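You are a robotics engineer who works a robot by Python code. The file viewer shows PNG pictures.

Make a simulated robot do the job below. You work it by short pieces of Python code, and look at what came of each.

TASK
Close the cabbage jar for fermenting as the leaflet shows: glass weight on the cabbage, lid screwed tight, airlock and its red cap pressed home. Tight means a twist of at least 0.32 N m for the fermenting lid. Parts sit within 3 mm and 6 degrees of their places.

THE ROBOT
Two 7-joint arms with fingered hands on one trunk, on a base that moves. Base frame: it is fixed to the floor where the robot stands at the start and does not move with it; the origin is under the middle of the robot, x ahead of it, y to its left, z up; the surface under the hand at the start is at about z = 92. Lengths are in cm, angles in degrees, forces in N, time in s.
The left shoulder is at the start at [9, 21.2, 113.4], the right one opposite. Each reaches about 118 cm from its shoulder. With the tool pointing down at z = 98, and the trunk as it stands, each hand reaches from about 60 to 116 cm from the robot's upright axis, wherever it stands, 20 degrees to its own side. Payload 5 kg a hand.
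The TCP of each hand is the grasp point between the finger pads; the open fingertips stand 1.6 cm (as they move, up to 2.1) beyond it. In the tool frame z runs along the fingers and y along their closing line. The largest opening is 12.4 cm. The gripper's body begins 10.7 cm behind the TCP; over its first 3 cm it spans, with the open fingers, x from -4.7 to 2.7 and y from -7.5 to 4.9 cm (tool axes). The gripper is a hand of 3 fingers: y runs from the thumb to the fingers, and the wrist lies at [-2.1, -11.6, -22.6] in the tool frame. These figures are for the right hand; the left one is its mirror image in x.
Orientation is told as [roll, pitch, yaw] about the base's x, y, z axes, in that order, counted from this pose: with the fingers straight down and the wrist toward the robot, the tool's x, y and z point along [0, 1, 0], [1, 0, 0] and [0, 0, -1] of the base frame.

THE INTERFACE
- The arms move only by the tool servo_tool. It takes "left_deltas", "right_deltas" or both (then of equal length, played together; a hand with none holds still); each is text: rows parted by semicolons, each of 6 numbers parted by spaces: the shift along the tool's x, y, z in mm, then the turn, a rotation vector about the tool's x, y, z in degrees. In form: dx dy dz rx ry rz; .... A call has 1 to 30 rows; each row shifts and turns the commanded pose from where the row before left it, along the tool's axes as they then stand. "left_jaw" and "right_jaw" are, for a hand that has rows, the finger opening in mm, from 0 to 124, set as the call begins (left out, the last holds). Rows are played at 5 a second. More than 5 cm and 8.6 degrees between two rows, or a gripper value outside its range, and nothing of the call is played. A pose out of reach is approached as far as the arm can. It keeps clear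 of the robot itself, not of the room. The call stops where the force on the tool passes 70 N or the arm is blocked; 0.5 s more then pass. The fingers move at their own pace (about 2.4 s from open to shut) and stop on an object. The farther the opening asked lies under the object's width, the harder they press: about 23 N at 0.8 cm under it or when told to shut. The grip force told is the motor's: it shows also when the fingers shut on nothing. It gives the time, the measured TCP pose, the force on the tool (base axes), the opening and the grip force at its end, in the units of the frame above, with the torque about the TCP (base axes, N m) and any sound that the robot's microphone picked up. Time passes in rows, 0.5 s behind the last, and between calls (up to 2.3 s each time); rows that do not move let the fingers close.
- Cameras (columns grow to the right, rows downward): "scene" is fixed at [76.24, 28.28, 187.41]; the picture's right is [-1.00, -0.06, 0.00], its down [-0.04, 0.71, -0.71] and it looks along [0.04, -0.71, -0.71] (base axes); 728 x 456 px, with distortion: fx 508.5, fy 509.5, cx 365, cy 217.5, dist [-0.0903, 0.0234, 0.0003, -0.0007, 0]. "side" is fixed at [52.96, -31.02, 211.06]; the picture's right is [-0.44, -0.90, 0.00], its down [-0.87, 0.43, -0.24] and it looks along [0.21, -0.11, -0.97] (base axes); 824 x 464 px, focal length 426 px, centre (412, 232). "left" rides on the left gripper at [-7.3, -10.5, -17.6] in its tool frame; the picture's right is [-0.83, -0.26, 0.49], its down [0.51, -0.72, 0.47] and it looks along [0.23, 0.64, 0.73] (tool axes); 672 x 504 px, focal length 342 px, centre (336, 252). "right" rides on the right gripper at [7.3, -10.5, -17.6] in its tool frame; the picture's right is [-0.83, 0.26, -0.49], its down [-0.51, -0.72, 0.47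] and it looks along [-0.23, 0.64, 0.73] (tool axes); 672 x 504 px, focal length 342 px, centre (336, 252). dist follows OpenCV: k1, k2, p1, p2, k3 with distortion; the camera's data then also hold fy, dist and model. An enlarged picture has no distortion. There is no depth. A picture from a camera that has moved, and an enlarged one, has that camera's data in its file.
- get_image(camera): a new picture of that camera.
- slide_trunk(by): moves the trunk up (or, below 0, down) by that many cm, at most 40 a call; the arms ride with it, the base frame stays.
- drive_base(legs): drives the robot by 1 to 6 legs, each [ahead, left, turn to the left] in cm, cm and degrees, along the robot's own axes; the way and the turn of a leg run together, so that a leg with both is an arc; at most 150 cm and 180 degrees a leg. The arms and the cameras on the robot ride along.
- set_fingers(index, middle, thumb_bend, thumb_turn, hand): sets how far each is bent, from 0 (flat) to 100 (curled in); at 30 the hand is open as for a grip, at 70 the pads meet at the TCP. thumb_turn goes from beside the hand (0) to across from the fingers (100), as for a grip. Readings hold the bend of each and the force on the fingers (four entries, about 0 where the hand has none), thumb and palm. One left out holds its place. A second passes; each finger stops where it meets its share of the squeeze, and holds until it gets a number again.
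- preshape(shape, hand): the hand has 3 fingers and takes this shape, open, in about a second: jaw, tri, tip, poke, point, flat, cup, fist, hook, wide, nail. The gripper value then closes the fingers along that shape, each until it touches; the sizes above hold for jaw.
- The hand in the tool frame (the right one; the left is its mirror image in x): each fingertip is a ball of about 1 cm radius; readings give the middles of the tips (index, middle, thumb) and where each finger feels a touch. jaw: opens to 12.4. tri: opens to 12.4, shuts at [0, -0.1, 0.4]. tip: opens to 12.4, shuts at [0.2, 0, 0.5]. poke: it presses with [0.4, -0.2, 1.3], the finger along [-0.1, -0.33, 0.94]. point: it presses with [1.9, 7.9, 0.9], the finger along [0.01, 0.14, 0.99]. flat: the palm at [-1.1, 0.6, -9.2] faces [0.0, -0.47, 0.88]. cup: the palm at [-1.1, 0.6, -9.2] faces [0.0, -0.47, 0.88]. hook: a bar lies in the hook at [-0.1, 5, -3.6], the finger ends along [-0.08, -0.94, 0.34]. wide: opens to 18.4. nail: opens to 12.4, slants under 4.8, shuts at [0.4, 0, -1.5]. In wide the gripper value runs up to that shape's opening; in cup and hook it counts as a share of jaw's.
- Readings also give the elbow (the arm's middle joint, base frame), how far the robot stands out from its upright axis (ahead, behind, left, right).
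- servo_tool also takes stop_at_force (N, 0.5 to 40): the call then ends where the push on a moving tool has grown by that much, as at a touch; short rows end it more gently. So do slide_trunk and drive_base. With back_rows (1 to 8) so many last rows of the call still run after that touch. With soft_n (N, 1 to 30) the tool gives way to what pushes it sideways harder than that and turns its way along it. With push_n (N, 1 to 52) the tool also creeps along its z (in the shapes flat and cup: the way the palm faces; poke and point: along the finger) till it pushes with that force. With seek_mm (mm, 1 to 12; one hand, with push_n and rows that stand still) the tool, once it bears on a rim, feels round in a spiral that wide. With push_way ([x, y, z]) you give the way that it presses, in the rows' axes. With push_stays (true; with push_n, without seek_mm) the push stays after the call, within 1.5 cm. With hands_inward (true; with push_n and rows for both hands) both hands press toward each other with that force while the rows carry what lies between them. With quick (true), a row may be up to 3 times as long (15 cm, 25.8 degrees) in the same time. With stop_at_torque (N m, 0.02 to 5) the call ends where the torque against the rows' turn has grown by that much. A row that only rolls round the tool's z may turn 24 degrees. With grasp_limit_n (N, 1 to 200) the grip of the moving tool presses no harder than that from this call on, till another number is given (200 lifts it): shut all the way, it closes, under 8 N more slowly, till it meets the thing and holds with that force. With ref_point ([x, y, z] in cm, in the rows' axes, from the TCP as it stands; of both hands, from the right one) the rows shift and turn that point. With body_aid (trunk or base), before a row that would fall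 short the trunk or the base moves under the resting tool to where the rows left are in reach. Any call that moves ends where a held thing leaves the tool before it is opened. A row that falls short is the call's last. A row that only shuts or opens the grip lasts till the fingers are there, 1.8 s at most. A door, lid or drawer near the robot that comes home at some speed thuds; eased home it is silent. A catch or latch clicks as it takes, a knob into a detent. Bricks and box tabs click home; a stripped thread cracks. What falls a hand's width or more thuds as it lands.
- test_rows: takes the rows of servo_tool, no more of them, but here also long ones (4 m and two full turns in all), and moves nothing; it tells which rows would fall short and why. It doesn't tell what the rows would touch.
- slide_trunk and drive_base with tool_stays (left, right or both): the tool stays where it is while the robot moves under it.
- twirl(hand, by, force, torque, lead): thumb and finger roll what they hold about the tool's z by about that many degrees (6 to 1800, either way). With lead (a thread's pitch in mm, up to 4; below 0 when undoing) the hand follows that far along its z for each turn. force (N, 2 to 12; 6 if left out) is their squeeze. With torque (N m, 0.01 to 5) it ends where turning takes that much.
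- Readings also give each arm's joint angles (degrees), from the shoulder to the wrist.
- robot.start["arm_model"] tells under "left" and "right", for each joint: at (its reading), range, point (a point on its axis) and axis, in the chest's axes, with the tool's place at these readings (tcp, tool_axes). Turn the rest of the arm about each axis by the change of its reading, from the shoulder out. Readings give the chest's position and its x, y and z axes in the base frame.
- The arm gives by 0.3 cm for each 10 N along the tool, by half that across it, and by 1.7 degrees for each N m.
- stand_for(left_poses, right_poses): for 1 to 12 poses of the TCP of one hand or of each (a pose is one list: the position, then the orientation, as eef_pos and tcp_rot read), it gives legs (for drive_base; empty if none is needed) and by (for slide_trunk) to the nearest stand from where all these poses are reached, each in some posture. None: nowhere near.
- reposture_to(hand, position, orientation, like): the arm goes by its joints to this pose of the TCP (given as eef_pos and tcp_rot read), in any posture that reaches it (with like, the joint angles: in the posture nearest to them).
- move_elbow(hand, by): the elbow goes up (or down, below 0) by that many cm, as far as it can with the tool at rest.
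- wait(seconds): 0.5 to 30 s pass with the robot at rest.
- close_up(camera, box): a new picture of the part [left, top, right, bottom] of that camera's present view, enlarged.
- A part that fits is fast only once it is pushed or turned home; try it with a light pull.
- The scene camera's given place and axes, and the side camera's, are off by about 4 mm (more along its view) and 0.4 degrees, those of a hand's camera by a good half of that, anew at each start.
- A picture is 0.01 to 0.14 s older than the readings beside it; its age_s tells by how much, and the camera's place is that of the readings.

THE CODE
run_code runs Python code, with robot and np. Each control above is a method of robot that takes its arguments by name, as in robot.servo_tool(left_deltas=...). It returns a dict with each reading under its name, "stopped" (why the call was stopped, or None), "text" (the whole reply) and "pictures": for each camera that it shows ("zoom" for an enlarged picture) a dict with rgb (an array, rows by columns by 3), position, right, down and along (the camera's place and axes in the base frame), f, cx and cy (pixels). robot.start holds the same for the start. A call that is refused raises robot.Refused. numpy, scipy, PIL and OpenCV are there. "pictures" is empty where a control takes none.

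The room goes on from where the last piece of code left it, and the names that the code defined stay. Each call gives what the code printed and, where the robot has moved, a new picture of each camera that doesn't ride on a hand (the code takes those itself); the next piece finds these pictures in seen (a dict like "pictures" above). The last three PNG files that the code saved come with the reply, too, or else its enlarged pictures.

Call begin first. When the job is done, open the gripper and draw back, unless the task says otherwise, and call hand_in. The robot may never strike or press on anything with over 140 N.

Request:
begin()

```text
The code runs in /workdir/runs/start0.
time: 0.0
left_eef_pos: [67.42, -11.45, 126.23]
left_tcp_rot: [0.0, 0.0, 0.0]
left_wrist_force: [-0.5, -0.2, 0.5]
left_ft_torque: [0.0, 0.01, 0.02]
left_gripper_width: 12.38
left_grip_force: 0.0
left_shape: jaw
left_bend: [30.0, 30.0, 30.0, 97.0]
left_finger forces: [0.1, 0.0, 0.1, 0.0, 0.0, 0.0]
left_fingertips: [[-0.87, 7.02, 0.39], [1.55, 7.19, 0.51], [-0.01, -7.15, 0.18]]
left_joint angles: [137.0, 12.7, -60.3, 97.5, 67.9, -115.2, 73.6]
left_elbow: [54.85, 28.78, 126.19]
right_eef_pos: [53.78, -60.24, 125.78]
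right_tcp_rot: [-0.1, 0.0, 0.1]
right_wrist_force: [0.0, -0.6, 0.7]
right_ft_torque: [0.01, 0.03, 0.03]
right_gripper_width: 12.38
right_grip_force: 0.1
right_shape: jaw
right_bend: [30.0, 30.0, 30.0, 97.0]
right_finger forces: [0.0, 0.0, 0.0, 0.1, 0.1, 0.0]
right_fingertips: [[0.94, 7.14, 0.33], [-1.62, 7.21, 0.49], [0.01, -7.2, 0.21]]
right_joint angles: [40.8, 91.6, 38.2, 102.1, 93.1, -97.8, 13.2]
right_elbow: [11.44, -68.93, 117.23]
trunk travel left (down, up): [-32.5, 23.8]
robot x, y, heading: [0.36, 0.18, -0.1]
stands out: [77.0, 28.9, 36.8, 75.9]
chest position: [7.29, 0.07, 114.5]
chest axes: [[0.8311, 0.0, -0.5561], [0.0, 1.0, 0.0], [0.5561, 0.0, 0.8311]]
at 0 s; pictures: scene, side
```

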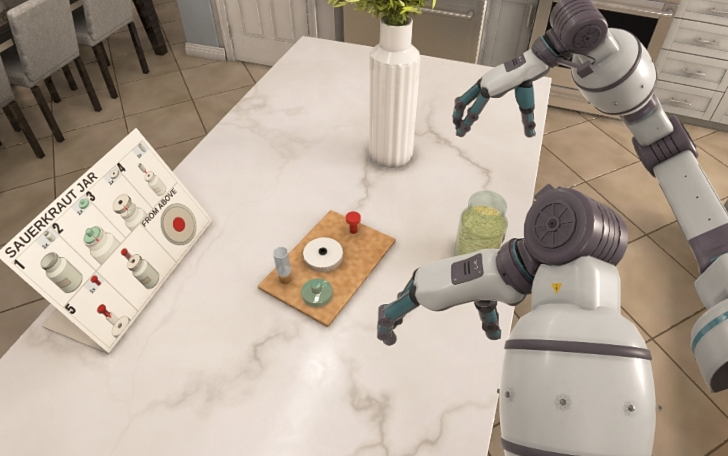

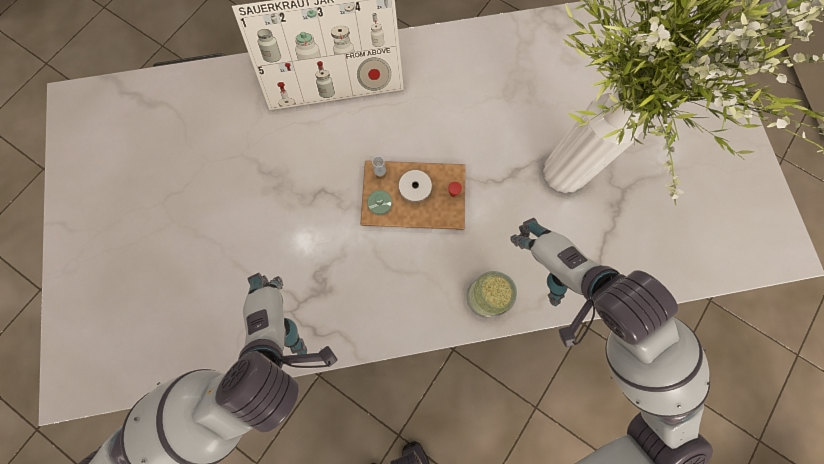

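```python
from PIL import Image
import cv2
def sv(p,name):
    Image.fromarray(np.asarray(p['rgb']).astype(np.uint8)).save(name)
r=robot.close_up(camera='side',box=[225,0,415,120]); sv(r['pictures']['zoom'],'a.png')
r=robot.close_up(camera='scene',box=[0,120,230,360]); sv(r['pictures']['zoom'],'b.png')
r=robot.close_up(camera='scene',box=[250,195,410,335]); sv(r['pictures']['zoom'],'c.png')
print(r['text'])
print({k:v for k,v in r['pictures']['zoom'].items() if k!='rgb'})
print(robot.start.keys())
print(robot.start['arm_model'])
```

```text
3.22 times; it has an f, cx and cy of its own
{'position': array([ 76.24,  28.28, 187.41]), 'right': array([-0.9983, -0.0576,  0.    ]), 'down': array([-0.0407,  0.7066, -0.7064]), 'along': array([ 0.0407, -0.7053, -0.7078]), 'f': 1636.6, 'cx': 477.6, 'cy': 72.7, 'age_s': 0.085}
dict_keys(['stopped', 'text', 'time', 'left_eef_pos', 'left_tcp_rot', 'left_wrist_force', 'left_ft_torque', 'left_gripper_width', 'left_grip_force', 'left_shape', 'left_bend', 'left_finger forces', 'left_fingertips', 'left_joint angles', 'left_elbow', 'right_eef_pos', 'right_tcp_rot', 'right_wrist_force', 'right_ft_torque', 'right_gripper_width', 'right_grip_force', 'right_shape', 'right_bend', 'right_finger forces', 'right_fingertips', 'right_joint angles', 'right_elbow', 'trunk travel left (down, up)', 'robot x, y, heading', 'stands out', 'chest position', 'chest axes', 'pictures', 'arm_model'])
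{'left': {'at': [137.02, 12.68, -60.25, 97.47, 67.88, -115.17, 73.63], 'range': [[-66.0, 170.0], [-23.0, 147.0], [-147.0, 147.0], [2.0, 144.0], [-164.0, 164.0], [-115.0, 115.0], [-172.0, 172.0]], 'point': [[2.0, 12.79, 0.0], [2.0, 21.17, 0.0], [11.55, 24.32, 10.24], [32.98, 28.63, 35.86], [30.76, 16.75, 44.01], [21.22, -9.33, 55.44], [26.41, -9.33, 53.63]], 'axis': [[0.0, -1.0, 0.0], [-0.7315, 0.0, 0.6818], [-0.6652, -0.2195, -0.7137], [0.7094, -0.4841, -0.5123], [0.3175, 0.8684, -0.3809], [-0.3158, -0.2819, -0.906], [-0.9443, 0.0, 0.3292]], 'slides': [False, False, False, False, False, False, False], 'tcp': [43.38, -11.47, 43.14], 'tool_axes': [[0.0, 1.0, 0.0], [0.8312, 0.0, 0.556], [0.556, 0.0, -0.8312]]}, 'right': {'at': [40.85, 91.64, 38.22, 102.1, 93.14, -97.79, 13.24], 'range': [[-66.0, 170.0], [-23.0, 147.0], [-147.0, 147.0], [2.0, 144.0], [-164.0, 164.0], [-115.0, 115.0], [-172.0, 172.0]], 'point': [[2.0, -12.8, 0.0], [2.0, -21.17, 0.0], [1.73, -35.52, 0.31], [1.79, -68.93, 4.56], [4.54, -69.22, 18.87], [10.23, -62.41, 47.56], [15.43, -62.41, 45.75]], 'axis': [[0.0, -1.0, 0.0], [-0.7564, 0.0, -0.6541], [-0.0187, -0.9996, 0.0216], [-0.9816, 0.0225, 0.1894], [0.1895, 0.2269, 0.9553], [0.0753, -0.9734, 0.2162], [0.9443, 0.0, -0.3292]], 'slides': [False, False, False, False, False, False, False], 'tcp': [32.4, -60.28, 35.25], 'tool_axes': [[0.0, 1.0, 0.0], [0.8312, 0.0, 0.556], [0.556, 0.0, -0.8312]]}}
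at 0 s; pictures: a.png, b.png, c.png
```

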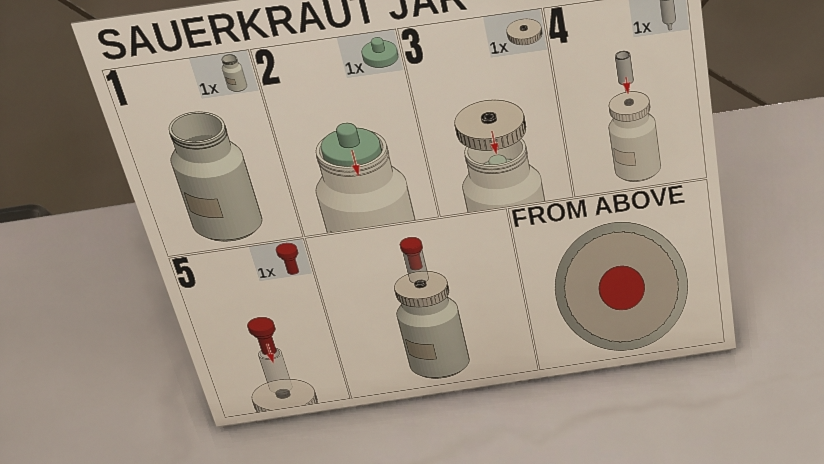

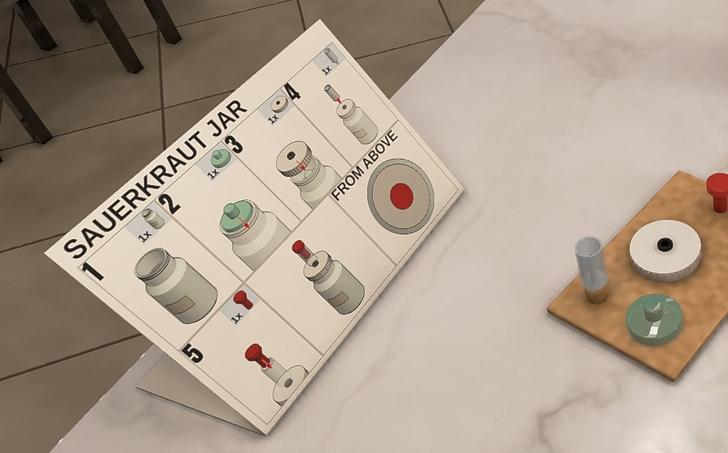

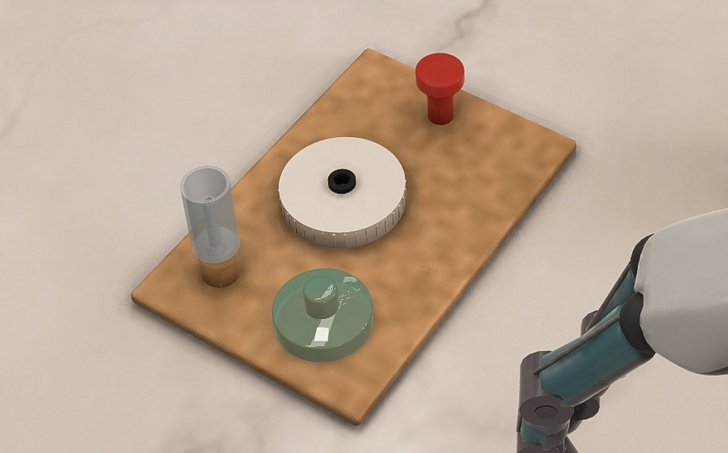

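```python
Z={}
def cu(cam,box,name):
    r=robot.close_up(camera=cam,box=box); p=r['pictures']['zoom']; Z[name]=p; sv(p,name+'.png'); 
    print(name,{k:(np.round(v,4).tolist()) for k,v in p.items() if k!='rgb'}, p['rgb'].shape)
    return p
cu('side',[345,145,485,235],'s1')
cu('side',[440,255,550,330],'s2')
cu('scene',[420,175,545,275],'c2')
```

```text
s1 {'position': [52.96, -31.02, 211.06], 'right': [-0.4426, -0.8967, 0.0], 'down': [-0.8707, 0.4298, -0.2392], 'along': [0.2145, -0.1059, -0.971], 'f': 2194.5, 'cx': 396.5, 'cy': 448.5, 'age_s': 0.094} (464, 824, 3)
s2 {'position': [52.96, -31.02, 211.06], 'right': [-0.4426, -0.8967, 0.0], 'down': [-0.8707, 0.4298, -0.2392], 'along': [0.2145, -0.1059, -0.971], 'f': 2633.4, 'cx': -101.5, 'cy': -142.3, 'age_s': 0.094} (464, 824, 3)
c2 {'position': [76.24, 28.28, 187.41], 'right': [-0.9983, -0.0576, 0.0], 'down': [-0.0407, 0.7066, -0.7064], 'along': [0.0407, -0.7053, -0.7078], 'f': 2281.2, 'cx': -168.7, 'cy': 192.7, 'age_s': 0.085} (453, 728, 3)
at 0 s; pictures: s1.png, s2.png, c2.png
```

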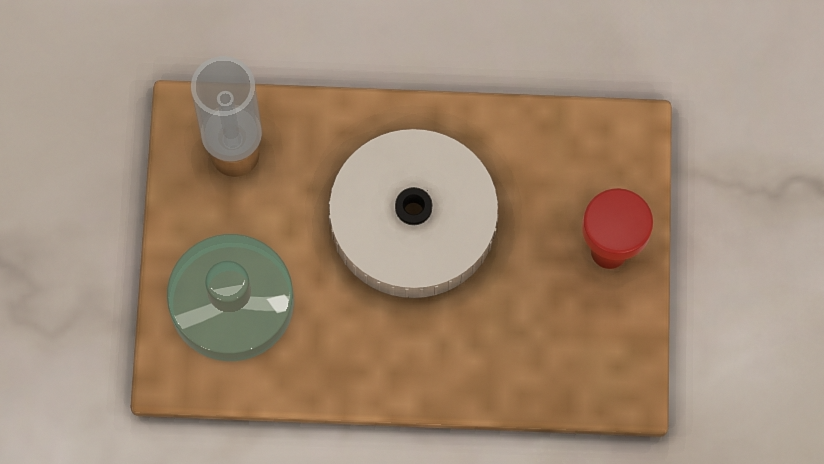

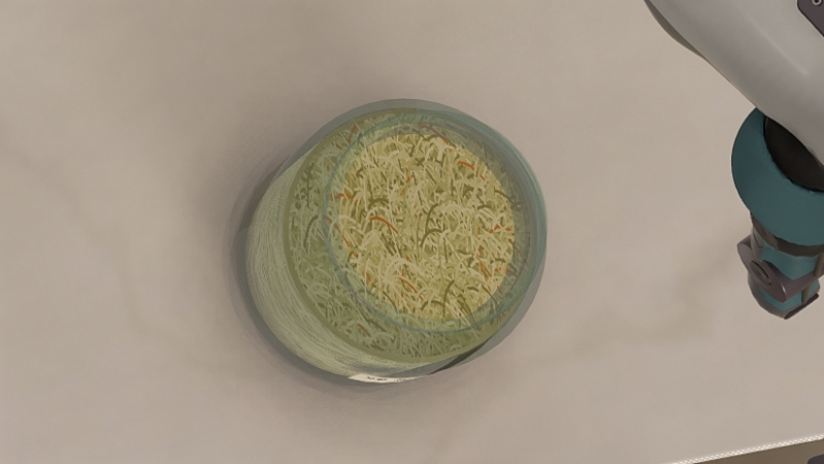

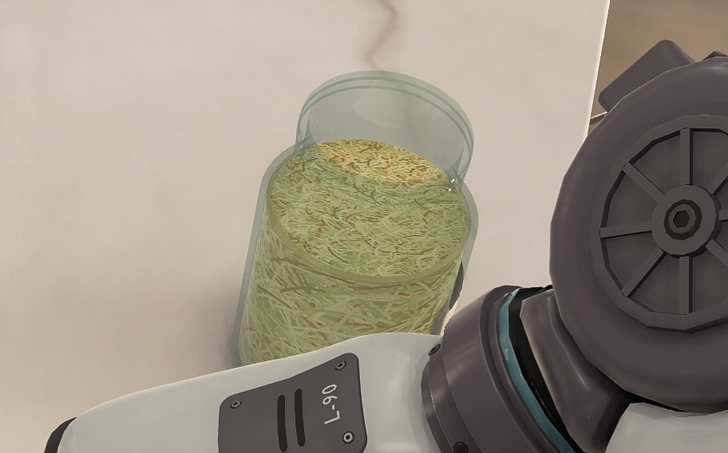

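```python
from scipy.spatial.transform import Rotation as Rot
def ray(p,u,v):
    d=np.array(p['along'])+np.array(p['right'])*(u-p['cx'])/p['f']+np.array(p['down'])*(v-p['cy'])/p['f']
    return np.array(p['position'],float),d/np.linalg.norm(d)
def onz(p,u,v,z):
    o,d=ray(p,u,v); return o+d*(z-o[2])/d[2]
def tri(*obs):
    A=np.zeros((3,3));b=np.zeros(3);rs=[]
    for p,u,v in obs:
        o,d=ray(p,u,v);M=np.eye(3)-np.outer(d,d);A+=M;b+=M@o;rs.append((o,M))
    x=np.linalg.solve(A,b)
    return np.round(x,2),[round(float(np.linalg.norm(M@(x-o))),2) for o,M in rs]
def proj(p,X):
    d=np.array(X,float)-np.array(p['position']);z=d@np.array(p['along'])
    return np.array([p['cx']+p['f']*(d@np.array(p['right']))/z,p['cy']+p['f']*(d@np.array(p['down']))/z]).T
cu('scene',[250,195,410,335],'c1')
s1,c1,s2,c2=Z['s1'],Z['c1'],Z['s2'],Z['c2']
print('grommet',tri((s1,413.5,205),(c1,342,179)))
print('cap top',tri((s1,618,220),(c1,440,69)))
print('airlock top',tri((s1,223.5,87),(c1,206,184)))
print('weight knob top',tri((s1,227.5,280),(c1,320,290)))
print('board corners',tri((s1,132,413),(c1,358,420)),tri((s1,154,81),(c1,132,294)),tri((s1,671,101),(c1,368,48)),tri((s1,668,433),(c1,577,143)))
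print('jar mouth',tri((s2,436,222),(c2,385,132)))
for c in ['left','right']:
    r=robot.get_image(camera=c);sv(r['pictures'][c],c+'.png'); Z[c]=r['pictures'][c]
    print({k:v for k,v in r['pictures'][c].items() if k!='rgb'})
print({k:v for k,v in robot.start['pictures']['scene'].items() if k!='rgb'})
```

```text
c1 {'position': [76.24, 28.28, 187.41], 'right': [-0.9983, -0.0576, 0.0], 'down': [-0.0407, 0.7066, -0.7064], 'along': [0.0407, -0.7053, -0.7078], 'f': 1636.6, 'cx': 477.6, 'cy': 72.7, 'age_s': 0.085} (453, 728, 3)
grommet (array([ 90.56, -50.57,  96.48]), [0.26, 0.26])
cap top (array([ 83.96, -59.57,  99.35]), [0.24, 0.24])
airlock top (array([ 98.51, -43.3 , 103.71]), [0.27, 0.27])
weight knob top (array([ 90.72, -39.38,  97.75]), [0.23, 0.23])
board corners (array([ 87.4 , -31.67,  93.92]), [0.29, 0.29]) (array([104.56, -40.96,  94.2 ]), [0.22, 0.22]) (array([ 90.49, -67.  ,  93.99]), [0.26, 0.26]) (array([ 73.27, -57.71,  93.73]), [0.24, 0.24])
jar mouth (array([ 53.58, -54.12, 110.39]), [0.26, 0.26])
{'position': array([ 56.98, -18.66, 143.7 ]), 'right': array([-0.2627, -0.8298, -0.4924]), 'down': array([-0.7219,  0.5076, -0.4703]), 'along': array([ 0.6402,  0.2318, -0.7324]), 'f': 342.2, 'cx': 336.0, 'cy': 252.0, 'age_s': 0.097}
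{'position': array([ 43.56, -53.03, 143.3 ]), 'right': array([ 0.2607, -0.83  ,  0.493 ]), 'down': array([-0.7224, -0.5066, -0.4707]), 'along': array([ 0.6404, -0.2335, -0.7317]), 'f': 342.2, 'cx': 336.0, 'cy': 252.0, 'age_s': 0.091}
{'position': array([ 76.24,  28.28, 187.41]), 'right': array([-0.9983, -0.0576,  0.    ]), 'down': array([-0.0407,  0.7066, -0.7064]), 'along': array([ 0.0407, -0.7053, -0.7078]), 'f': 508.5, 'cx': 365.0, 'cy': 217.5, 'fy': 509.5, 'dist': array([-0.0903,  0.0234,  0.0003, -0.0007,  0.    ]), 'model': 'radial', 'age_s': 0.085}
at 0 s; pictures: c1.png, left.png, right.png
```

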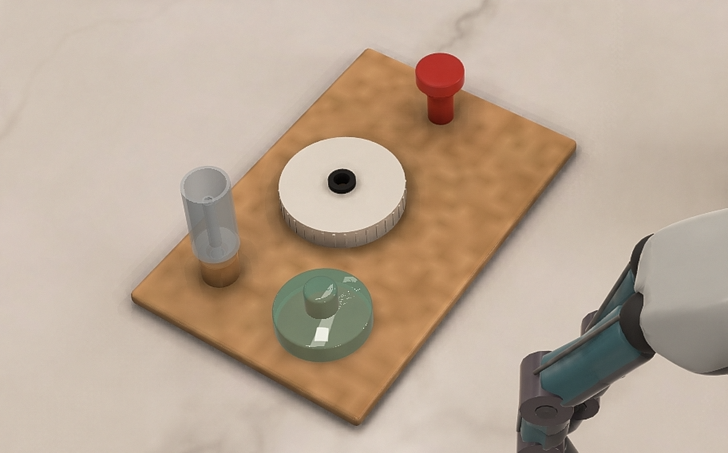

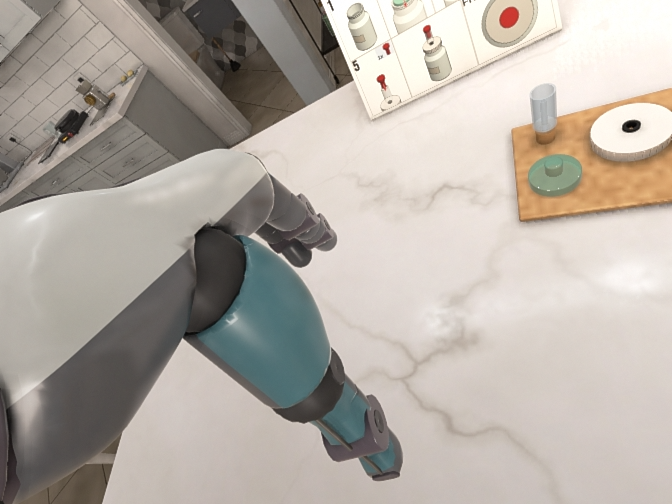

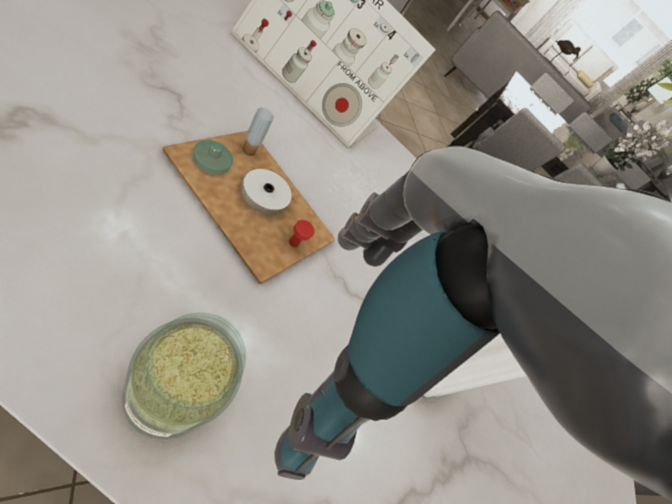

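```python
sd=robot.start['pictures']['side']
print('table',[np.round(onz(sd,u,v,92.5),1) for u,v in [(40,424),(823,276),(47,84),(570,3)]])
print('vase',onz(sd,568,170,92.5),'leaflet',onz(sd,270,110,92.5),onz(sd,404,90,92.5))
def wid(p,a,b,z): 
    A=onz(p,*a,z);B=onz(p,*b,z);return round(float(np.linalg.norm(A-B)),2),np.round((A+B)/2,2)
print('lid',wid(s1,(329,208),(497,208),96.1))
print('grommet',wid(s1,(395,205),(432,205),96.5),wid(s1,(403,205),(424,205),96.5))
print('weight',wid(s1,(167,293),(294,293),95.6),'knob',wid(s1,(206,280),(249,280),97.7))
print('airlock',wid(s1,(191,87),(256,87),103.7))
print('cap',wid(s1,(583,221),(653,221),99.3))
print('jar mouth',wid(c2,(297,127),(474,140),110.4),'body',wid(c2,(259,200),(478,222),105))
print('cabbage',tri((s2,402,235),(c2,369,208)))
R0=np.array([[0,1,0],[1,0,0],[0,0,-1.]]).T
def rpy2R(r): return Rot.from_euler('xyz',r,degrees=True).as_matrix()@R0
def R2rpy(R): return Rot.from_matrix(R@R0.T).as_euler('xyz',degrees=True)
AM=robot.start['arm_model']
def fk_chest(hand,q):
    m=AM[hand];T=np.eye(4);pts=[]
    for i in range(7):
        p=np.array(m['point'][i]);a=np.array(m['axis'][i]);a=a/np.linalg.norm(a)
        pts.append((T@np.r_[p,1])[:3])
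        R=Rot.from_rotvec(a*np.radians(q[i]-m['at'][i])).as_matrix()
        E=np.eye(4);E[:3,:3]=R;E[:3,3]=p-R@p;T=T@E
    M=np.eye(4);M[:3,:3]=np.array(m['tool_axes']).T;M[:3,3]=m['tcp']
    return T@M,np.array(pts)
def chestT(r):
    C=np.eye(4);C[:3,:3]=np.array(r['chest axes']).T;C[:3,3]=r['chest position'];return C
C=chestT(robot.start)
for h in ['left','right']:
    T,pts=fk_chest(h,robot.start[h+'_joint angles']);print(np.round((C@T)[:3],2));print(np.round((C@np.c_[pts,np.ones(7)].T).T[:,:3],1))
```

```text
table [array([75.9, 64.8, 92.5]), array([  16.9, -141.4,   92.5]), array([172.7,  37.6,  92.5]), array([ 126. , -125.3,   92.5])]
vase [ 75.64432151 -93.97477295  92.5       ] leaflet [133.31850674 -21.81900348  92.5       ] [121.23968152 -61.93893591  92.5       ]
lid (9.31, array([ 90.27, -50.46,  96.1 ]))
grommet (2.05, array([ 90.28, -50.49,  96.5 ])) (1.16, array([ 90.28, -50.49,  96.5 ]))
weight (7.0, array([ 90.44, -39.31,  95.6 ])) knob (2.33, array([ 90.5 , -39.33,  97.7 ]))
airlock (3.41, array([ 98.23, -43.24, 103.7 ]))
cap (3.77, array([ 83.68, -59.48,  99.3 ]))
jar mouth (8.56, array([ 53.83, -54.11, 110.4 ])) body (10.94, array([ 53.78, -54.1 , 105.  ]))
cabbage (array([ 53.67, -53.74, 105.5 ]), [0.18, 0.18])
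[[  0.     1.    -0.    67.33]
 [  1.    -0.     0.   -11.37]
 [  0.    -0.    -1.   126.16]]
[[  9.   12.9 113.4]
 [  9.   21.2 113.4]
 [ 22.6  24.4 116.6]
 [ 54.6  28.7 125.9]
 [ 57.3  16.8 133.9]
 [ 55.8  -9.3 148.7]
 [ 59.1  -9.3 144.3]]
[[ -0.     1.    -0.    53.84]
 [  1.     0.    -0.   -60.24]
 [ -0.    -0.    -1.   125.69]]
[[  9.  -12.7 113.4]
 [  9.  -21.1 113.4]
 [  8.9 -35.5 113.8]
 [ 11.3 -68.9 117.3]
 [ 21.6 -69.2 127.6]
 [ 42.3 -62.4 148.3]
 [ 45.6 -62.4 143.9]]
at 0 s; pictures: none, as the robot has not moved
```

```python
S=dict(robot.start)
def up(r):
    for k,v in r.items():
        if k not in('pictures',): S[k]=v
    return r
def show(r=None,h=None):
    r=r or S
    print('stopped',r.get('stopped'),'t',r.get('time'))
    for hh in ([h] if h else ['left','right']):
        print(hh,'pos',r[hh+'_eef_pos'],'rot',r[hh+'_tcp_rot'],'F',r[hh+'_wrist_force'],'T',r[hh+'_ft_torque'],'w',r[hh+'_gripper_width'],'g',r[hh+'_grip_force'])
        print('   q',r[hh+'_joint angles'],'elb',r[hh+'_elbow'],'ff',r[hh+'_finger forces'],'tips',r[hh+'_fingertips'])
r=up(robot.slide_trunk(by=12));print(r['text'])
```

```text
time: 2.1
left_eef_pos: [67.52, -11.49, 138.13]
left_tcp_rot: [0.0, 0.3, 0.0]
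left_wrist_force: [0.2, 0.1, 0.7]
left_ft_torque: [0.05, 0.01, -0.01]
left_gripper_width: 12.38
left_grip_force: 0.1
left_shape: jaw
left_bend: [30.0, 30.0, 30.0, 97.0]
left_finger forces: [0.1, 0.0, 0.1, 0.0, 0.0, 0.1]
left_fingertips: [[-0.87, 7.02, 0.39], [1.55, 7.19, 0.51], [-0.01, -7.15, 0.18]]
left_joint angles: [128.1, 11.6, -58.9, 94.4, 65.2, -115.3, 70.3]
left_elbow: [52.86, 27.77, 136.78]
right_eef_pos: [53.99, -60.23, 137.57]
right_tcp_rot: [0.1, 0.4, -0.1]
right_wrist_force: [0.4, -0.4, -0.4]
right_ft_torque: [0.0, 0.03, 0.0]
right_gripper_width: 12.34
right_grip_force: 0.1
right_shape: jaw
right_bend: [30.0, 30.0, 30.0, 97.0]
right_finger forces: [0.1, 0.1, 0.1, 0.0, 0.0, 0.1]
right_fingertips: [[0.94, 7.14, 0.33], [-1.62, 7.21, 0.49], [0.01, -7.2, 0.21]]
right_joint angles: [43.4, 97.2, 21.9, 99.9, 97.1, -91.0, 12.5]
right_elbow: [7.86, -68.63, 133.37]
trunk travel left (down, up): [-44.5, 11.8]
robot x, y, heading: [0.37, 0.18, -0.1]
stands out: [77.1, 26.0, 36.2, 75.9]
chest position: [5.19, -0.14, 125.95]
chest axes: [[0.8968, 0.0002, -0.4425], [-0.0001, 1.0, 0.0002], [0.4425, -0.0001, 0.8968]]
at 2 s; pictures: scene, side
```

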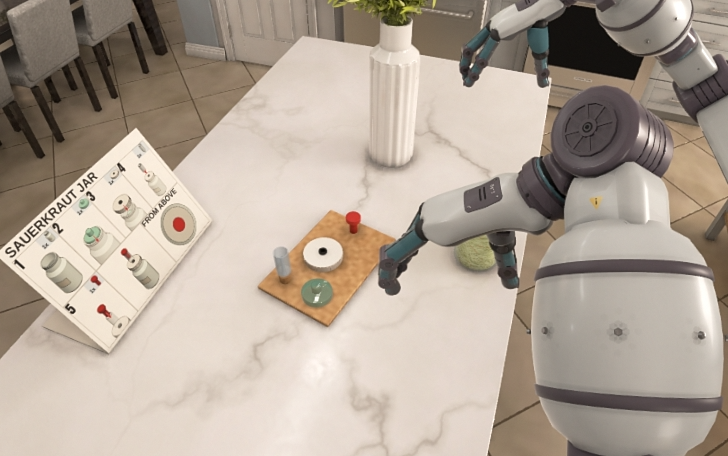

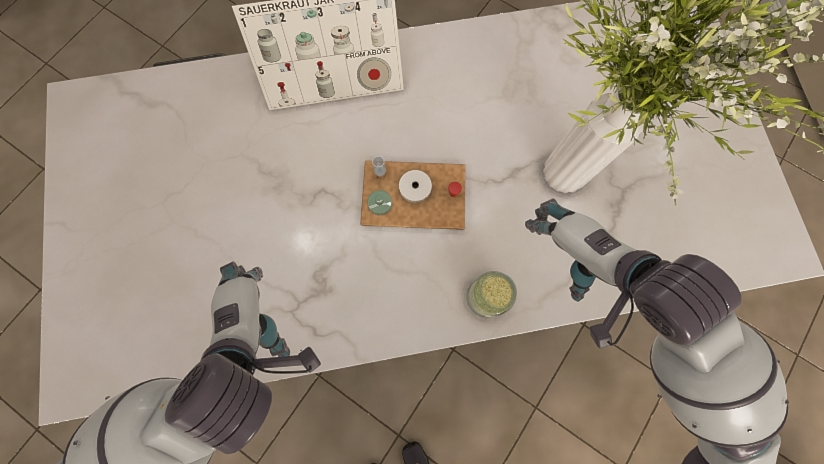

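```python
from scipy.optimize import least_squares
def baseT(x,y,h):
    T=np.eye(4);T[:3,:3]=Rot.from_euler('z',h,degrees=True).as_matrix();T[:2,3]=[x,y];return T
Crel=np.linalg.inv(baseT(*S['robot x, y, heading']))@chestT(S)
def ik(hand,C,p,R,q0,w=0.02):
    rg=np.array(AM[hand]['range']);mid=rg.mean(1);hw=(rg[:,1]-rg[:,0])/2
    def f(q):
        T=C@fk_chest(hand,q)[0]
        return np.r_[T[:3,3]-p,Rot.from_matrix(T[:3,:3]@R.T).as_rotvec()*30,w*10*((q-mid)/hw)**3]
    s=least_squares(f,np.clip(q0,rg[:,0]+.1,rg[:,1]-.1),bounds=(rg[:,0],rg[:,1]),max_nfev=60)
    e=np.linalg.norm(s.fun[:6]);q=s.x
    pts=(C@np.c_[fk_chest(hand,q)[1],np.ones(7)].T).T[:,:3]
    return q,e,np.min(np.minimum(q-rg[:,0],rg[:,1]-q)),pts
nn=np.array([.961,-.275]);tt=np.array([.275,.961])
import time
t0=time.time()
for n,t in [(3,-22),(3,-32)]:
    xy=n*nn+t*tt;C=baseT(*xy,-16)@Crel
    print('base',xy)
    for name,p,yaws in [('jar',[53.7,-54,110],[90,60,30,0,-30,-60,-90]),('jarhi',[53.7,-54,126],[30,0,-30]),('air',[98.4,-43.3,102],[30,0,-30]),('wt',[90.6,-39.3,97],[30,0,-30]),('cap',[83.8,-59.5,99],[30,0,-30])]:
        q=np.array(S['right_joint angles'])
        for y in yaws:
            q,e,m,pts=ik('right',C,np.array(p),rpy2R([0,0,y]),q)
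            print(name,y,np.round(q),round(e,2),round(m),np.round(pts[3]))
print(time.time()-t0)
```

```text
base [ -3.167 -21.967]
jar 90 [-40. 129.  68. 103. 137. -65. -67.] 0.0 18 [ 17. -87. 137.]
jar 60 [-33. 124.  61. 113. 123. -48. -33.] 0.0 23 [ 12. -88. 138.]
jar 30 [-26. 124.  54. 122.  95. -41.  17.] 0.0 22 [ 10. -88. 141.]
jar 0 [-25. 127.  56. 128.  72. -55.  65.] 0.0 16 [ 12. -87. 143.]
jar -30 [-28. 133.  59. 129.  69. -75.  98.] 0.0 14 [ 17. -84. 144.]
jar -60 [-29. 142.  61. 124.  78. -91. 125.] 0.0 5 [ 22. -80. 146.]
jar -90 [ -34.  147.   65.  116.   91. -105.  149.] 0.0 0 [ 27. -77. 144.]
jarhi 30 [-20. 124.  67. 115. 111. -57.  11.] 0.0 23 [  9. -87. 145.]
jarhi 0 [-16. 127.  65. 121.  92. -64.  52.] 0.0 20 [  9. -85. 147.]
jarhi -30 [-15. 134.  65. 121.  87. -80.  86.] 0.0 13 [ 12. -82. 151.]
air 30 [-66. 147.  89.  79.  84. -35.   5.] 16.3 0 [ 31. -78. 123.]
air 0 [-66. 147.  89.  83.  60. -42.  48.] 16.47 0 [ 31. -78. 123.]
air -30 [-66. 147.  89.  87.  49. -56.  79.] 18.95 0 [ 31. -78. 123.]
wt 30 [-66. 147.  85.  86.  79. -35.  13.] 12.44 0 [ 31. -78. 123.]
wt 0 [-66. 147.  85.  90.  56. -45.  56.] 13.13 0 [ 31. -78. 123.]
wt -30 [-66. 147.  85.  94.  48. -60.  86.] 16.06 0 [ 31. -78. 123.]
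cap 30 [100.  30. -64.  67.  79. -65. -15.] 0.0 50 [ 32. -76. 115.]
cap 0 [102.  32. -70.  76.  59. -65.  28.] 0.0 50 [ 31. -77. 116.]
cap -30 [108.  29. -81.  77.  49. -76.  65.] 0.0 39 [ 33. -76. 119.]
base [ -5.917 -31.577]
jar 90 [-44. 138.  73. 103. 134. -61. -58.] 0.0 9 [ 21. -92. 137.]
jar 60 [-38. 134.  67. 113. 117. -45. -20.] 0.0 13 [ 17. -94. 139.]
jar 30 [-33. 134.  63. 122.  87. -43.  33.] 0.0 13 [ 16. -94. 142.]
jar 0 [-34. 137.  66. 126.  70. -61.  75.] 0.0 10 [ 18. -92. 143.]
jar -30 [-35. 145.  69. 125.  70. -82. 105.] 0.0 2 [ 23. -88. 144.]
jar -60 [ -54.  147.   90.  121.   70. -112.  126.] 1.43 0 [ 28. -88. 132.]
jar -90 [ -51.  147.   86.  116.   84. -115.  152.] 5.2 0 [ 28. -87. 134.]
jarhi 30 [-25. 134.  73. 114. 105. -56.  23.] 0.0 13 [ 13. -93. 146.]
jarhi 0 [-23. 138.  73. 119.  89. -67.  63.] 0.0 9 [ 14. -91. 149.]
jarhi -30 [-21. 145.  73. 118.  87. -84.  94.] 0.0 2 [ 18. -86. 152.]
air 30 [-66. 147.  88.  85.  76. -30.  16.] 22.41 0 [ 29. -88. 123.]
air 0 [-66. 147.  88.  88.  54. -39.  56.] 22.95 0 [ 29. -88. 123.]
air -30 [-66. 147.  88.  91.  47. -52.  85.] 25.53 0 [ 29. -88. 123.]
wt 30 [-66. 147.  84.  91.  70. -31.  24.] 19.18 0 [ 29. -88. 123.]
wt 0 [-66. 147.  84.  95.  51. -41.  64.] 20.16 0 [ 29. -88. 123.]
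wt -30 [-66. 147.  85.  97.  46. -55.  91.] 23.11 0 [ 29. -88. 123.]
cap 30 [-66. 147.  88.  78.  88. -44.  -0.] 5.08 0 [ 29. -88. 123.]
cap 0 [-66. 147.  88.  84.  63. -52.  45.] 5.25 0 [ 29. -88. 123.]
cap -30 [-66. 147.  88.  89.  51. -67.  78.] 8.07 0 [ 29. -88. 123.]
2.8658244609832764
at 2 s; pictures: none, as the robot has not moved
```

```python
def sideR(az,tilt,hand='left'):
    z=np.array([np.cos(np.radians(az))*np.cos(np.radians(tilt)),np.sin(np.radians(az))*np.cos(np.radians(tilt)),-np.sin(np.radians(tilt))])
    y=np.array([-np.sin(np.radians(az)),np.cos(np.radians(az)),0])*(1 if hand=='left' else -1)
    return np.array([np.cross(y,z),y,z]).T
for n,t in [(3,-22),(3,-12)]:
    xy=n*nn+t*tt;C=baseT(*xy,-16)@Crel
    print('base',xy)
    for name,p,yaws in [('jar',[53.7,-54,110],[90,60,30,0,-30,-60,-90]),('jarhi',[53.7,-54,126],[30,0,-30]),('air',[98.4,-43.3,102],[30,0,-30]),('wt',[90.6,-39.3,97],[30,0,-30]),('cap',[83.8,-59.5,99],[30,0,-30])]:
        q=np.array([80,40,-40,90,80,-70,10])
        for y in yaws:
            q,e,m,pts=ik('right',C,np.array(p),rpy2R([0,0,y]),q)
            print(name,y,np.round(q),round(e,2),round(m),np.round(pts[3]))
    for az in [-50,-80,-110]:
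        q,e,m,pts=ik('left',C,np.array([53.7,-54,100]),sideR(az,15),np.array([60,30,-40,90,0,0,0]))
        print('L',az,np.round(q),round(e,2),round(m),np.round(pts[3]),np.round(pts[5]))
```

```text
base [ -3.167 -21.967]
jar 90 [107.  51. -69. 103. 118. -83. -53.] 0.0 32 [ 19. -87. 121.]
jar 60 [104.  56. -64. 113. 102. -72. -21.] 0.0 31 [ 15. -89. 120.]
jar 30 [106.  59. -67. 122.  82. -69.  17.] 0.0 22 [ 12. -90. 122.]
jar 0 [114.  58. -77. 128.  66. -78.  55.] 0.0 16 [ 14. -89. 125.]
jar -30 [127.  52. -91. 129.  62. -92.  90.] 0.0 15 [ 18. -87. 131.]
jar -60 [ 139.   42. -106.  124.   73. -101.  123.] 0.0 14 [ 23. -82. 139.]
jar -90 [ 146.   33. -116.  116.   91. -104.  149.] 0.0 11 [ 27. -77. 145.]
jarhi 30 [117.  54. -60. 115.  94. -82.  17.] 0.0 29 [ 16. -88. 127.]
jarhi 0 [129.  54. -73. 121.  82. -86.  51.] 0.0 23 [ 16. -88. 133.]
jarhi -30 [140.  49. -86. 121.  78. -98.  83.] 0.0 17 [ 18. -85. 139.]
air 30 [113.  -7. -59.  12.  78. -61. -34.] 0.07 10 [ 45. -49. 124.]
air 0 [110.   2. -72.  37.  60. -61.  20.] 0.0 25 [ 44. -56. 121.]
air -30 [112.  -3. -78.  34.  48. -71.  55.] 0.0 20 [ 45. -51. 123.]
wt 30 [103.  11. -70.  56.  72. -60.  -5.] 0.0 34 [ 41. -63. 115.]
wt 0 [105.  12. -76.  64.  53. -65.  38.] 0.0 35 [ 41. -63. 116.]
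wt -30 [109.   7. -84.  61.  47. -78.  71.] 0.0 30 [ 42. -60. 119.]
cap 30 [100.  29. -63.  67.  79. -65. -15.] 0.0 50 [ 32. -76. 114.]
cap 0 [102.  32. -70.  76.  59. -65.  28.] 0.0 50 [ 31. -77. 116.]
cap -30 [108.  29. -81.  77.  49. -76.  65.] 0.0 39 [ 33. -76. 119.]
L -50 [ 37.  -1. -50. 122. -51. -75. 124.] 0.0 22 [ 18. -10.  78.] [ 30. -44. 104.]
L -80 [ 38.  11. -40. 127. -10. -55. 105.] 0.0 17 [23. -0. 79.] [ 38. -34. 104.]
L -110 [ 52.  26. -41. 119.  43. -39.  78.] 0.0 25 [35.  8. 86.] [ 50. -29. 104.]
base [ -0.417 -12.357]
jar 90 [108.  59. -70. 101. 121. -87. -62.] 0.0 28 [ 15. -80. 122.]
jar 60 [100.  65. -61. 110. 108. -75. -32.] 0.0 34 [ 10. -81. 120.]
jar 30 [100.  69. -61. 120.  90. -68.   4.] 0.0 24 [  7. -82. 121.]
jar 0 [107.  69. -69. 127.  70. -74.  43.] 0.0 17 [  8. -82. 123.]
jar -30 [120.  64. -83. 130.  61. -89.  78.] 0.0 14 [ 12. -81. 127.]
jar -60 [ 134.   56. -100.  127.   67. -102.  111.] 0.0 13 [ 17. -79. 134.]
jar -90 [ 144.   46. -114.  120.   83. -108.  141.] 0.0 7 [ 22. -75. 140.]
jarhi 30 [118.  64. -62. 113. 100. -80.   5.] 0.0 31 [ 11. -81. 128.]
jarhi 0 [125.  65. -68. 119.  84. -85.  39.] 0.0 25 [ 11. -81. 130.]
jarhi -30 [136.  60. -81. 122.  76. -97.  72.] 0.0 18 [ 13. -80. 135.]
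air 30 [109.   7. -61.  29.  79. -64. -30.] 0.0 27 [ 45. -50. 121.]
air 0 [108.  12. -69.  46.  60. -63.  18.] 0.0 35 [ 44. -54. 120.]
air -30 [111.   9. -76.  47.  48. -72.  54.] 0.0 32 [ 45. -52. 121.]
wt 30 [101.  20. -66.  62.  74. -62. -10.] 0.0 43 [ 40. -60. 114.]
wt 0 [103.  21. -73.  70.  54. -65.  33.] 0.0 44 [ 39. -61. 115.]
wt -30 [108.  18. -83.  70.  47. -77.  69.] 0.0 38 [ 42. -58. 119.]
cap 30 [ 99.  35. -61.  65.  83. -66. -24.] 0.0 49 [ 31. -70. 115.]
cap 0 [100.  39. -67.  76.  63. -64.  19.] 0.0 51 [ 29. -72. 116.]
cap -30 [106.  37. -77.  79.  50. -74.  58.] 0.0 41 [ 31. -71. 118.]
L -50 [ 43.  -7. -58. 112. -55. -81. 131.] 0.0 16 [24. -7. 81.] [ 30. -44. 104.]
L -80 [ 45.   5. -50. 120. -20. -59. 114.] 0.0 24 [29.  2. 80.] [ 38. -34. 104.]
L -110 [ 57.  17. -49. 114.  30. -39.  88.] 0.0 30 [39. 10. 86.] [ 50. -29. 104.]
at 2 s; pictures: none, as the robot has not moved
```

```python
r=up(robot.drive_base(legs=[[0,0,-16],[4.6,-17,0]]));print(r['text'])
```

```text
time: 5.6
left_eef_pos: [61.29, -47.28, 137.96]
left_tcp_rot: [0.0, 0.2, -16.0]
left_wrist_force: [0.4, -0.3, -0.5]
left_ft_torque: [0.01, -0.01, 0.01]
left_gripper_width: 12.38
left_grip_force: 0.1
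left_shape: jaw
left_bend: [30.0, 30.0, 30.0, 97.0]
left_finger forces: [0.0, 0.1, 0.0, 0.0, 0.0, 0.0]
left_fingertips: [[-0.87, 7.02, 0.39], [1.55, 7.19, 0.51], [-0.01, -7.15, 0.18]]
left_joint angles: [128.2, 11.6, -58.9, 94.4, 65.2, -115.3, 70.3]
left_elbow: [58.28, -5.43, 136.58]
right_eef_pos: [34.95, -90.49, 137.68]
right_tcp_rot: [0.0, 0.1, -15.9]
right_wrist_force: [-0.9, -0.2, 0.2]
right_ft_torque: [0.05, 0.0, 0.03]
right_gripper_width: 12.35
right_grip_force: 0.1
right_shape: jaw
right_bend: [30.0, 30.0, 30.0, 97.0]
right_finger forces: [0.1, 0.0, 0.1, 0.0, 0.0, 0.0]
right_fingertips: [[0.94, 7.14, 0.33], [-1.62, 7.21, 0.49], [0.01, -7.2, 0.21]]
right_joint angles: [43.4, 97.3, 21.9, 99.8, 97.1, -90.9, 12.5]
right_elbow: [-11.57, -85.59, 133.01]
trunk travel left (down, up): [-44.4, 11.9]
robot x, y, heading: [-0.36, -17.69, -15.9]
stands out: [77.0, 26.0, 36.1, 76.0]
chest position: [4.6, -19.16, 125.92]
chest axes: [[0.8629, -0.2452, -0.4418], [0.2736, 0.9618, 0.0007], [0.4248, -0.1215, 0.8971]]
at 6 s; pictures: scene, side
```

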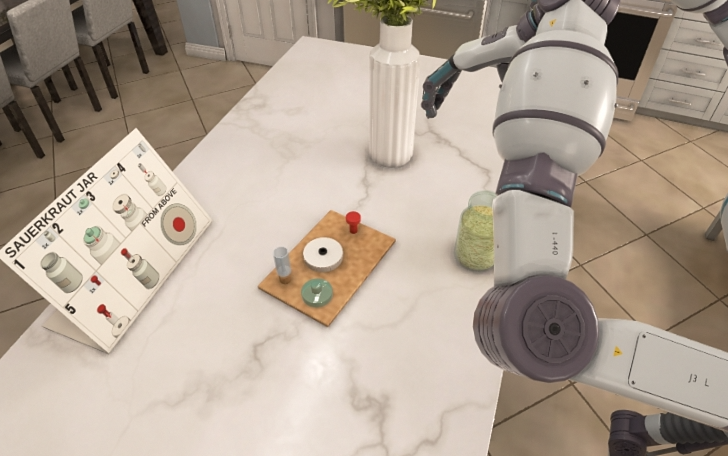

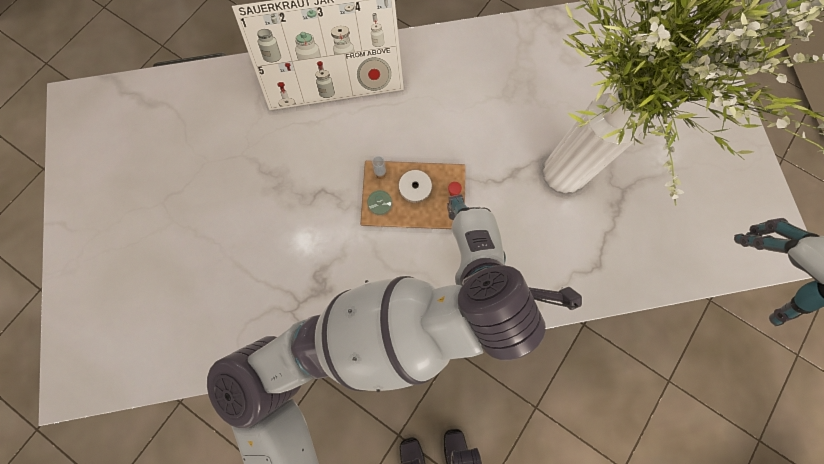

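```python
def pose(h): return np.array(S[h+'_eef_pos'],float),rpy2R(S[h+'_tcp_rot'])
def mkrows(p0,Ra,p1,Rb,step=2.5,ang=6,n=None,ease=True):
    rv=Rot.from_matrix(Ra.T@Rb).as_rotvec()
    if n is None: n=int(max(1,np.ceil(np.linalg.norm(p1-p0)/step),np.ceil(np.degrees(np.linalg.norm(rv))/ang)))
    s=np.linspace(0,1,n+1)
    if ease and n>=4:
        w=np.r_[0.33,0.67,np.ones(n-1),0.67,0.33] ; w=np.r_[0.33,0.67,np.ones(n-2),0.67,0.33]; s=np.r_[0,np.cumsum(w)/w.sum()]
    rows=[]
    for a,b in zip(s[:-1],s[1:]):
        Rk=Ra@Rot.from_rotvec(rv*a).as_matrix()
        rows.append(np.r_[Rk.T@((p1-p0)*(b-a))*10,np.degrees(rv*(b-a))])
    return rows
def txt(rows): return '; '.join(' '.join('%.3f'%x for x in r) for r in rows)
def go(h,p=None,R=None,step=2.5,ang=6,jaw=None,test=False,still=0,quiet=False,**kw):
    p0,Ra=pose(h); p=p0 if p is None else np.array(p,float); R=Ra if R is None else R
    rows=mkrows(p0,Ra,p,R,step,ang)+[np.zeros(6)]*still
    if test:
        r=robot.test_rows(**{h+'_deltas':txt(rows[:30])});print(r['text']);return r
    for i in range(0,len(rows),30):
        a={h+'_deltas':txt(rows[i:i+30])}
        if jaw is not None:a[h+'_jaw']=jaw
        r=up(robot.servo_tool(**a,**kw))
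        if r['stopped']: break
    if not quiet: show(r,h)
    extra=[l for l in r['text'].split('\n') if not l.startswith(('left_','right_','time','trunk travel','robot x','stands out','chest '))]
    if extra: print('  >>',extra)
    return r
def rel(h,d,**kw):
    p0,Ra=pose(h);rows=mkrows(p0,Ra,p0+np.array(d,float),Ra)
    return go(h,p0+np.array(d,float),None,**kw)
def img(c,name=None):
    r=robot.get_image(camera=c);p=r['pictures'][c];name=name or c;Z[name]=p;sv(p,name+'.png');return p
go('left',[66,-22,122],sideR(-100,20),ang=5,test=True)
C=chestT(S)
for seed in [S['left_joint angles'],[70,30,-50,100,0,-40,90]]:
    q,e,m,pts=ik('left',C,np.array([66,-22,122]),sideR(-100,20),np.array(seed));print(np.round(q),e,m,np.round(pts[3]))
```

```text
every row is in reach
left fingertips at the last pose, as now bent (base frame): [[72.8, -23.7, 123.0], [73.1, -23.0, 120.6], [58.8, -20.8, 122.2]]
[ 58.  55. -14. 129.  74. -51.  81.] 0.0010008065398909797 15.238814933802416 [ 40.  33. 103.]
[ 67.  67. -29. 129.  76. -38.  86.] 0.000993536807087898 15.23827752125058 [ 39.  38. 112.]
at 6 s; pictures: scene, side
```

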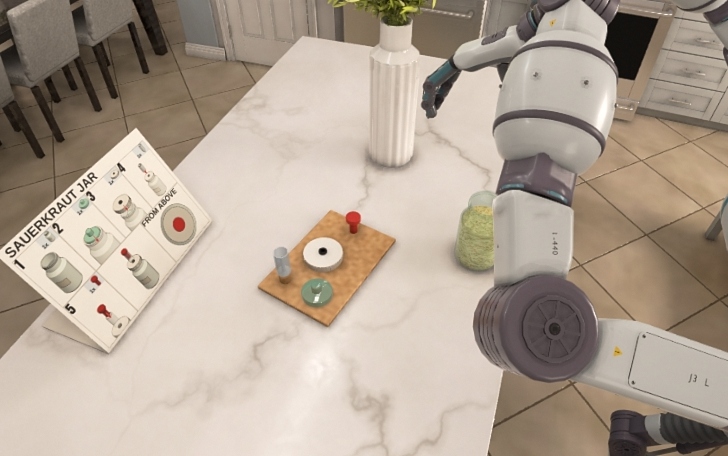

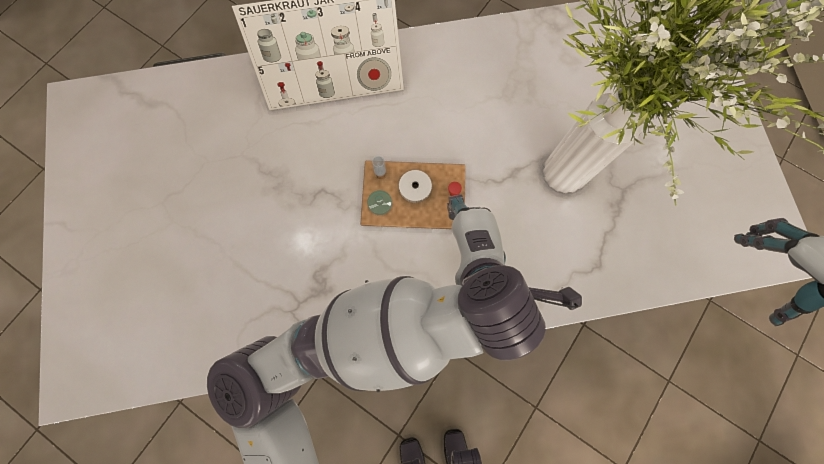

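```python
go('left',[64,-25,120],sideR(-100,20),ang=5)
img('left')
```

```text
stopped None t 9.5
left pos [64.08, -24.9, 120.21] rot [-69.9, -0.3, -10.1] F [-0.4, -0.1, 1.5] T [-0.02, -0.01, 0.0] w 12.38 g 0.0
   q [72.0, 67.2, -38.1, 131.6, 66.4, -35.1, 95.3] elb [39.94, 37.74, 112.7] ff [0.0, 0.0, 0.1, 0.0, 0.0, 0.0] tips [[-0.87, 7.02, 0.39], [1.55, 7.19, 0.51], [-0.01, -7.15, 0.18]]
  >> ["left joints allow a turn about the tool's z of: [20.0, -150.0]"]
at 9 s; pictures: scene, side, left.png
```

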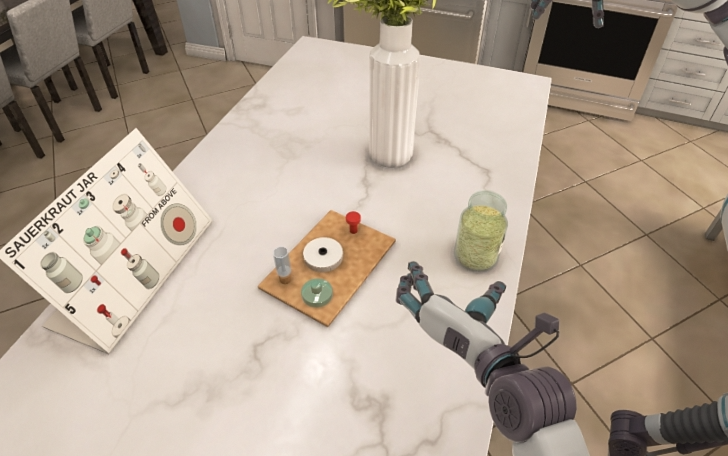

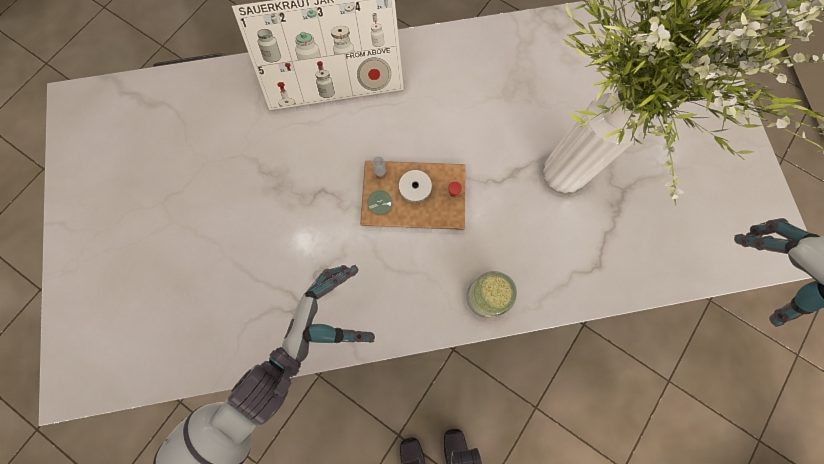

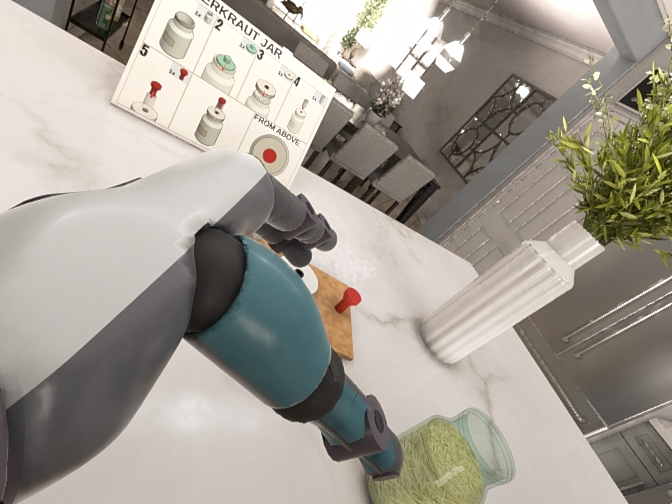

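```python
go('right',[53.7,-54,126],rpy2R([0,0,0]))
img('right','r1');Z['r1']['pose']=pose('right')
cu('scene',[430,180,540,280],'c3')
```

```text
stopped None t 14.1
right pos [53.52, -53.94, 125.9] rot [-0.1, 0.0, 0.2] F [-0.7, -0.3, 0.0] T [0.01, 0.0, 0.01] w 12.35 g 0.2
   q [8.2, 131.4, 34.5, 123.0, 103.2, -47.9, 44.0] elb [3.56, -76.88, 155.59] ff [0.0, 0.0, 0.0, 0.1, 0.0, 0.1] tips [[0.94, 7.14, 0.33], [-1.62, 7.21, 0.49], [0.01, -7.2, 0.21]]
  >> ["right joints allow a turn about the tool's z of: [110.0, -170.0]"]
c3 {'position': [76.24, 28.28, 187.41], 'right': [-0.9983, -0.0576, 0.0], 'down': [-0.0407, 0.7066, -0.7064], 'along': [0.0407, -0.7053, -0.7078], 'f': 2281.2, 'cx': -179.8, 'cy': 170.0, 'age_s': 0.111} (453, 728, 3)
at 14 s; pictures: scene, side, r1.png, c3.png
```

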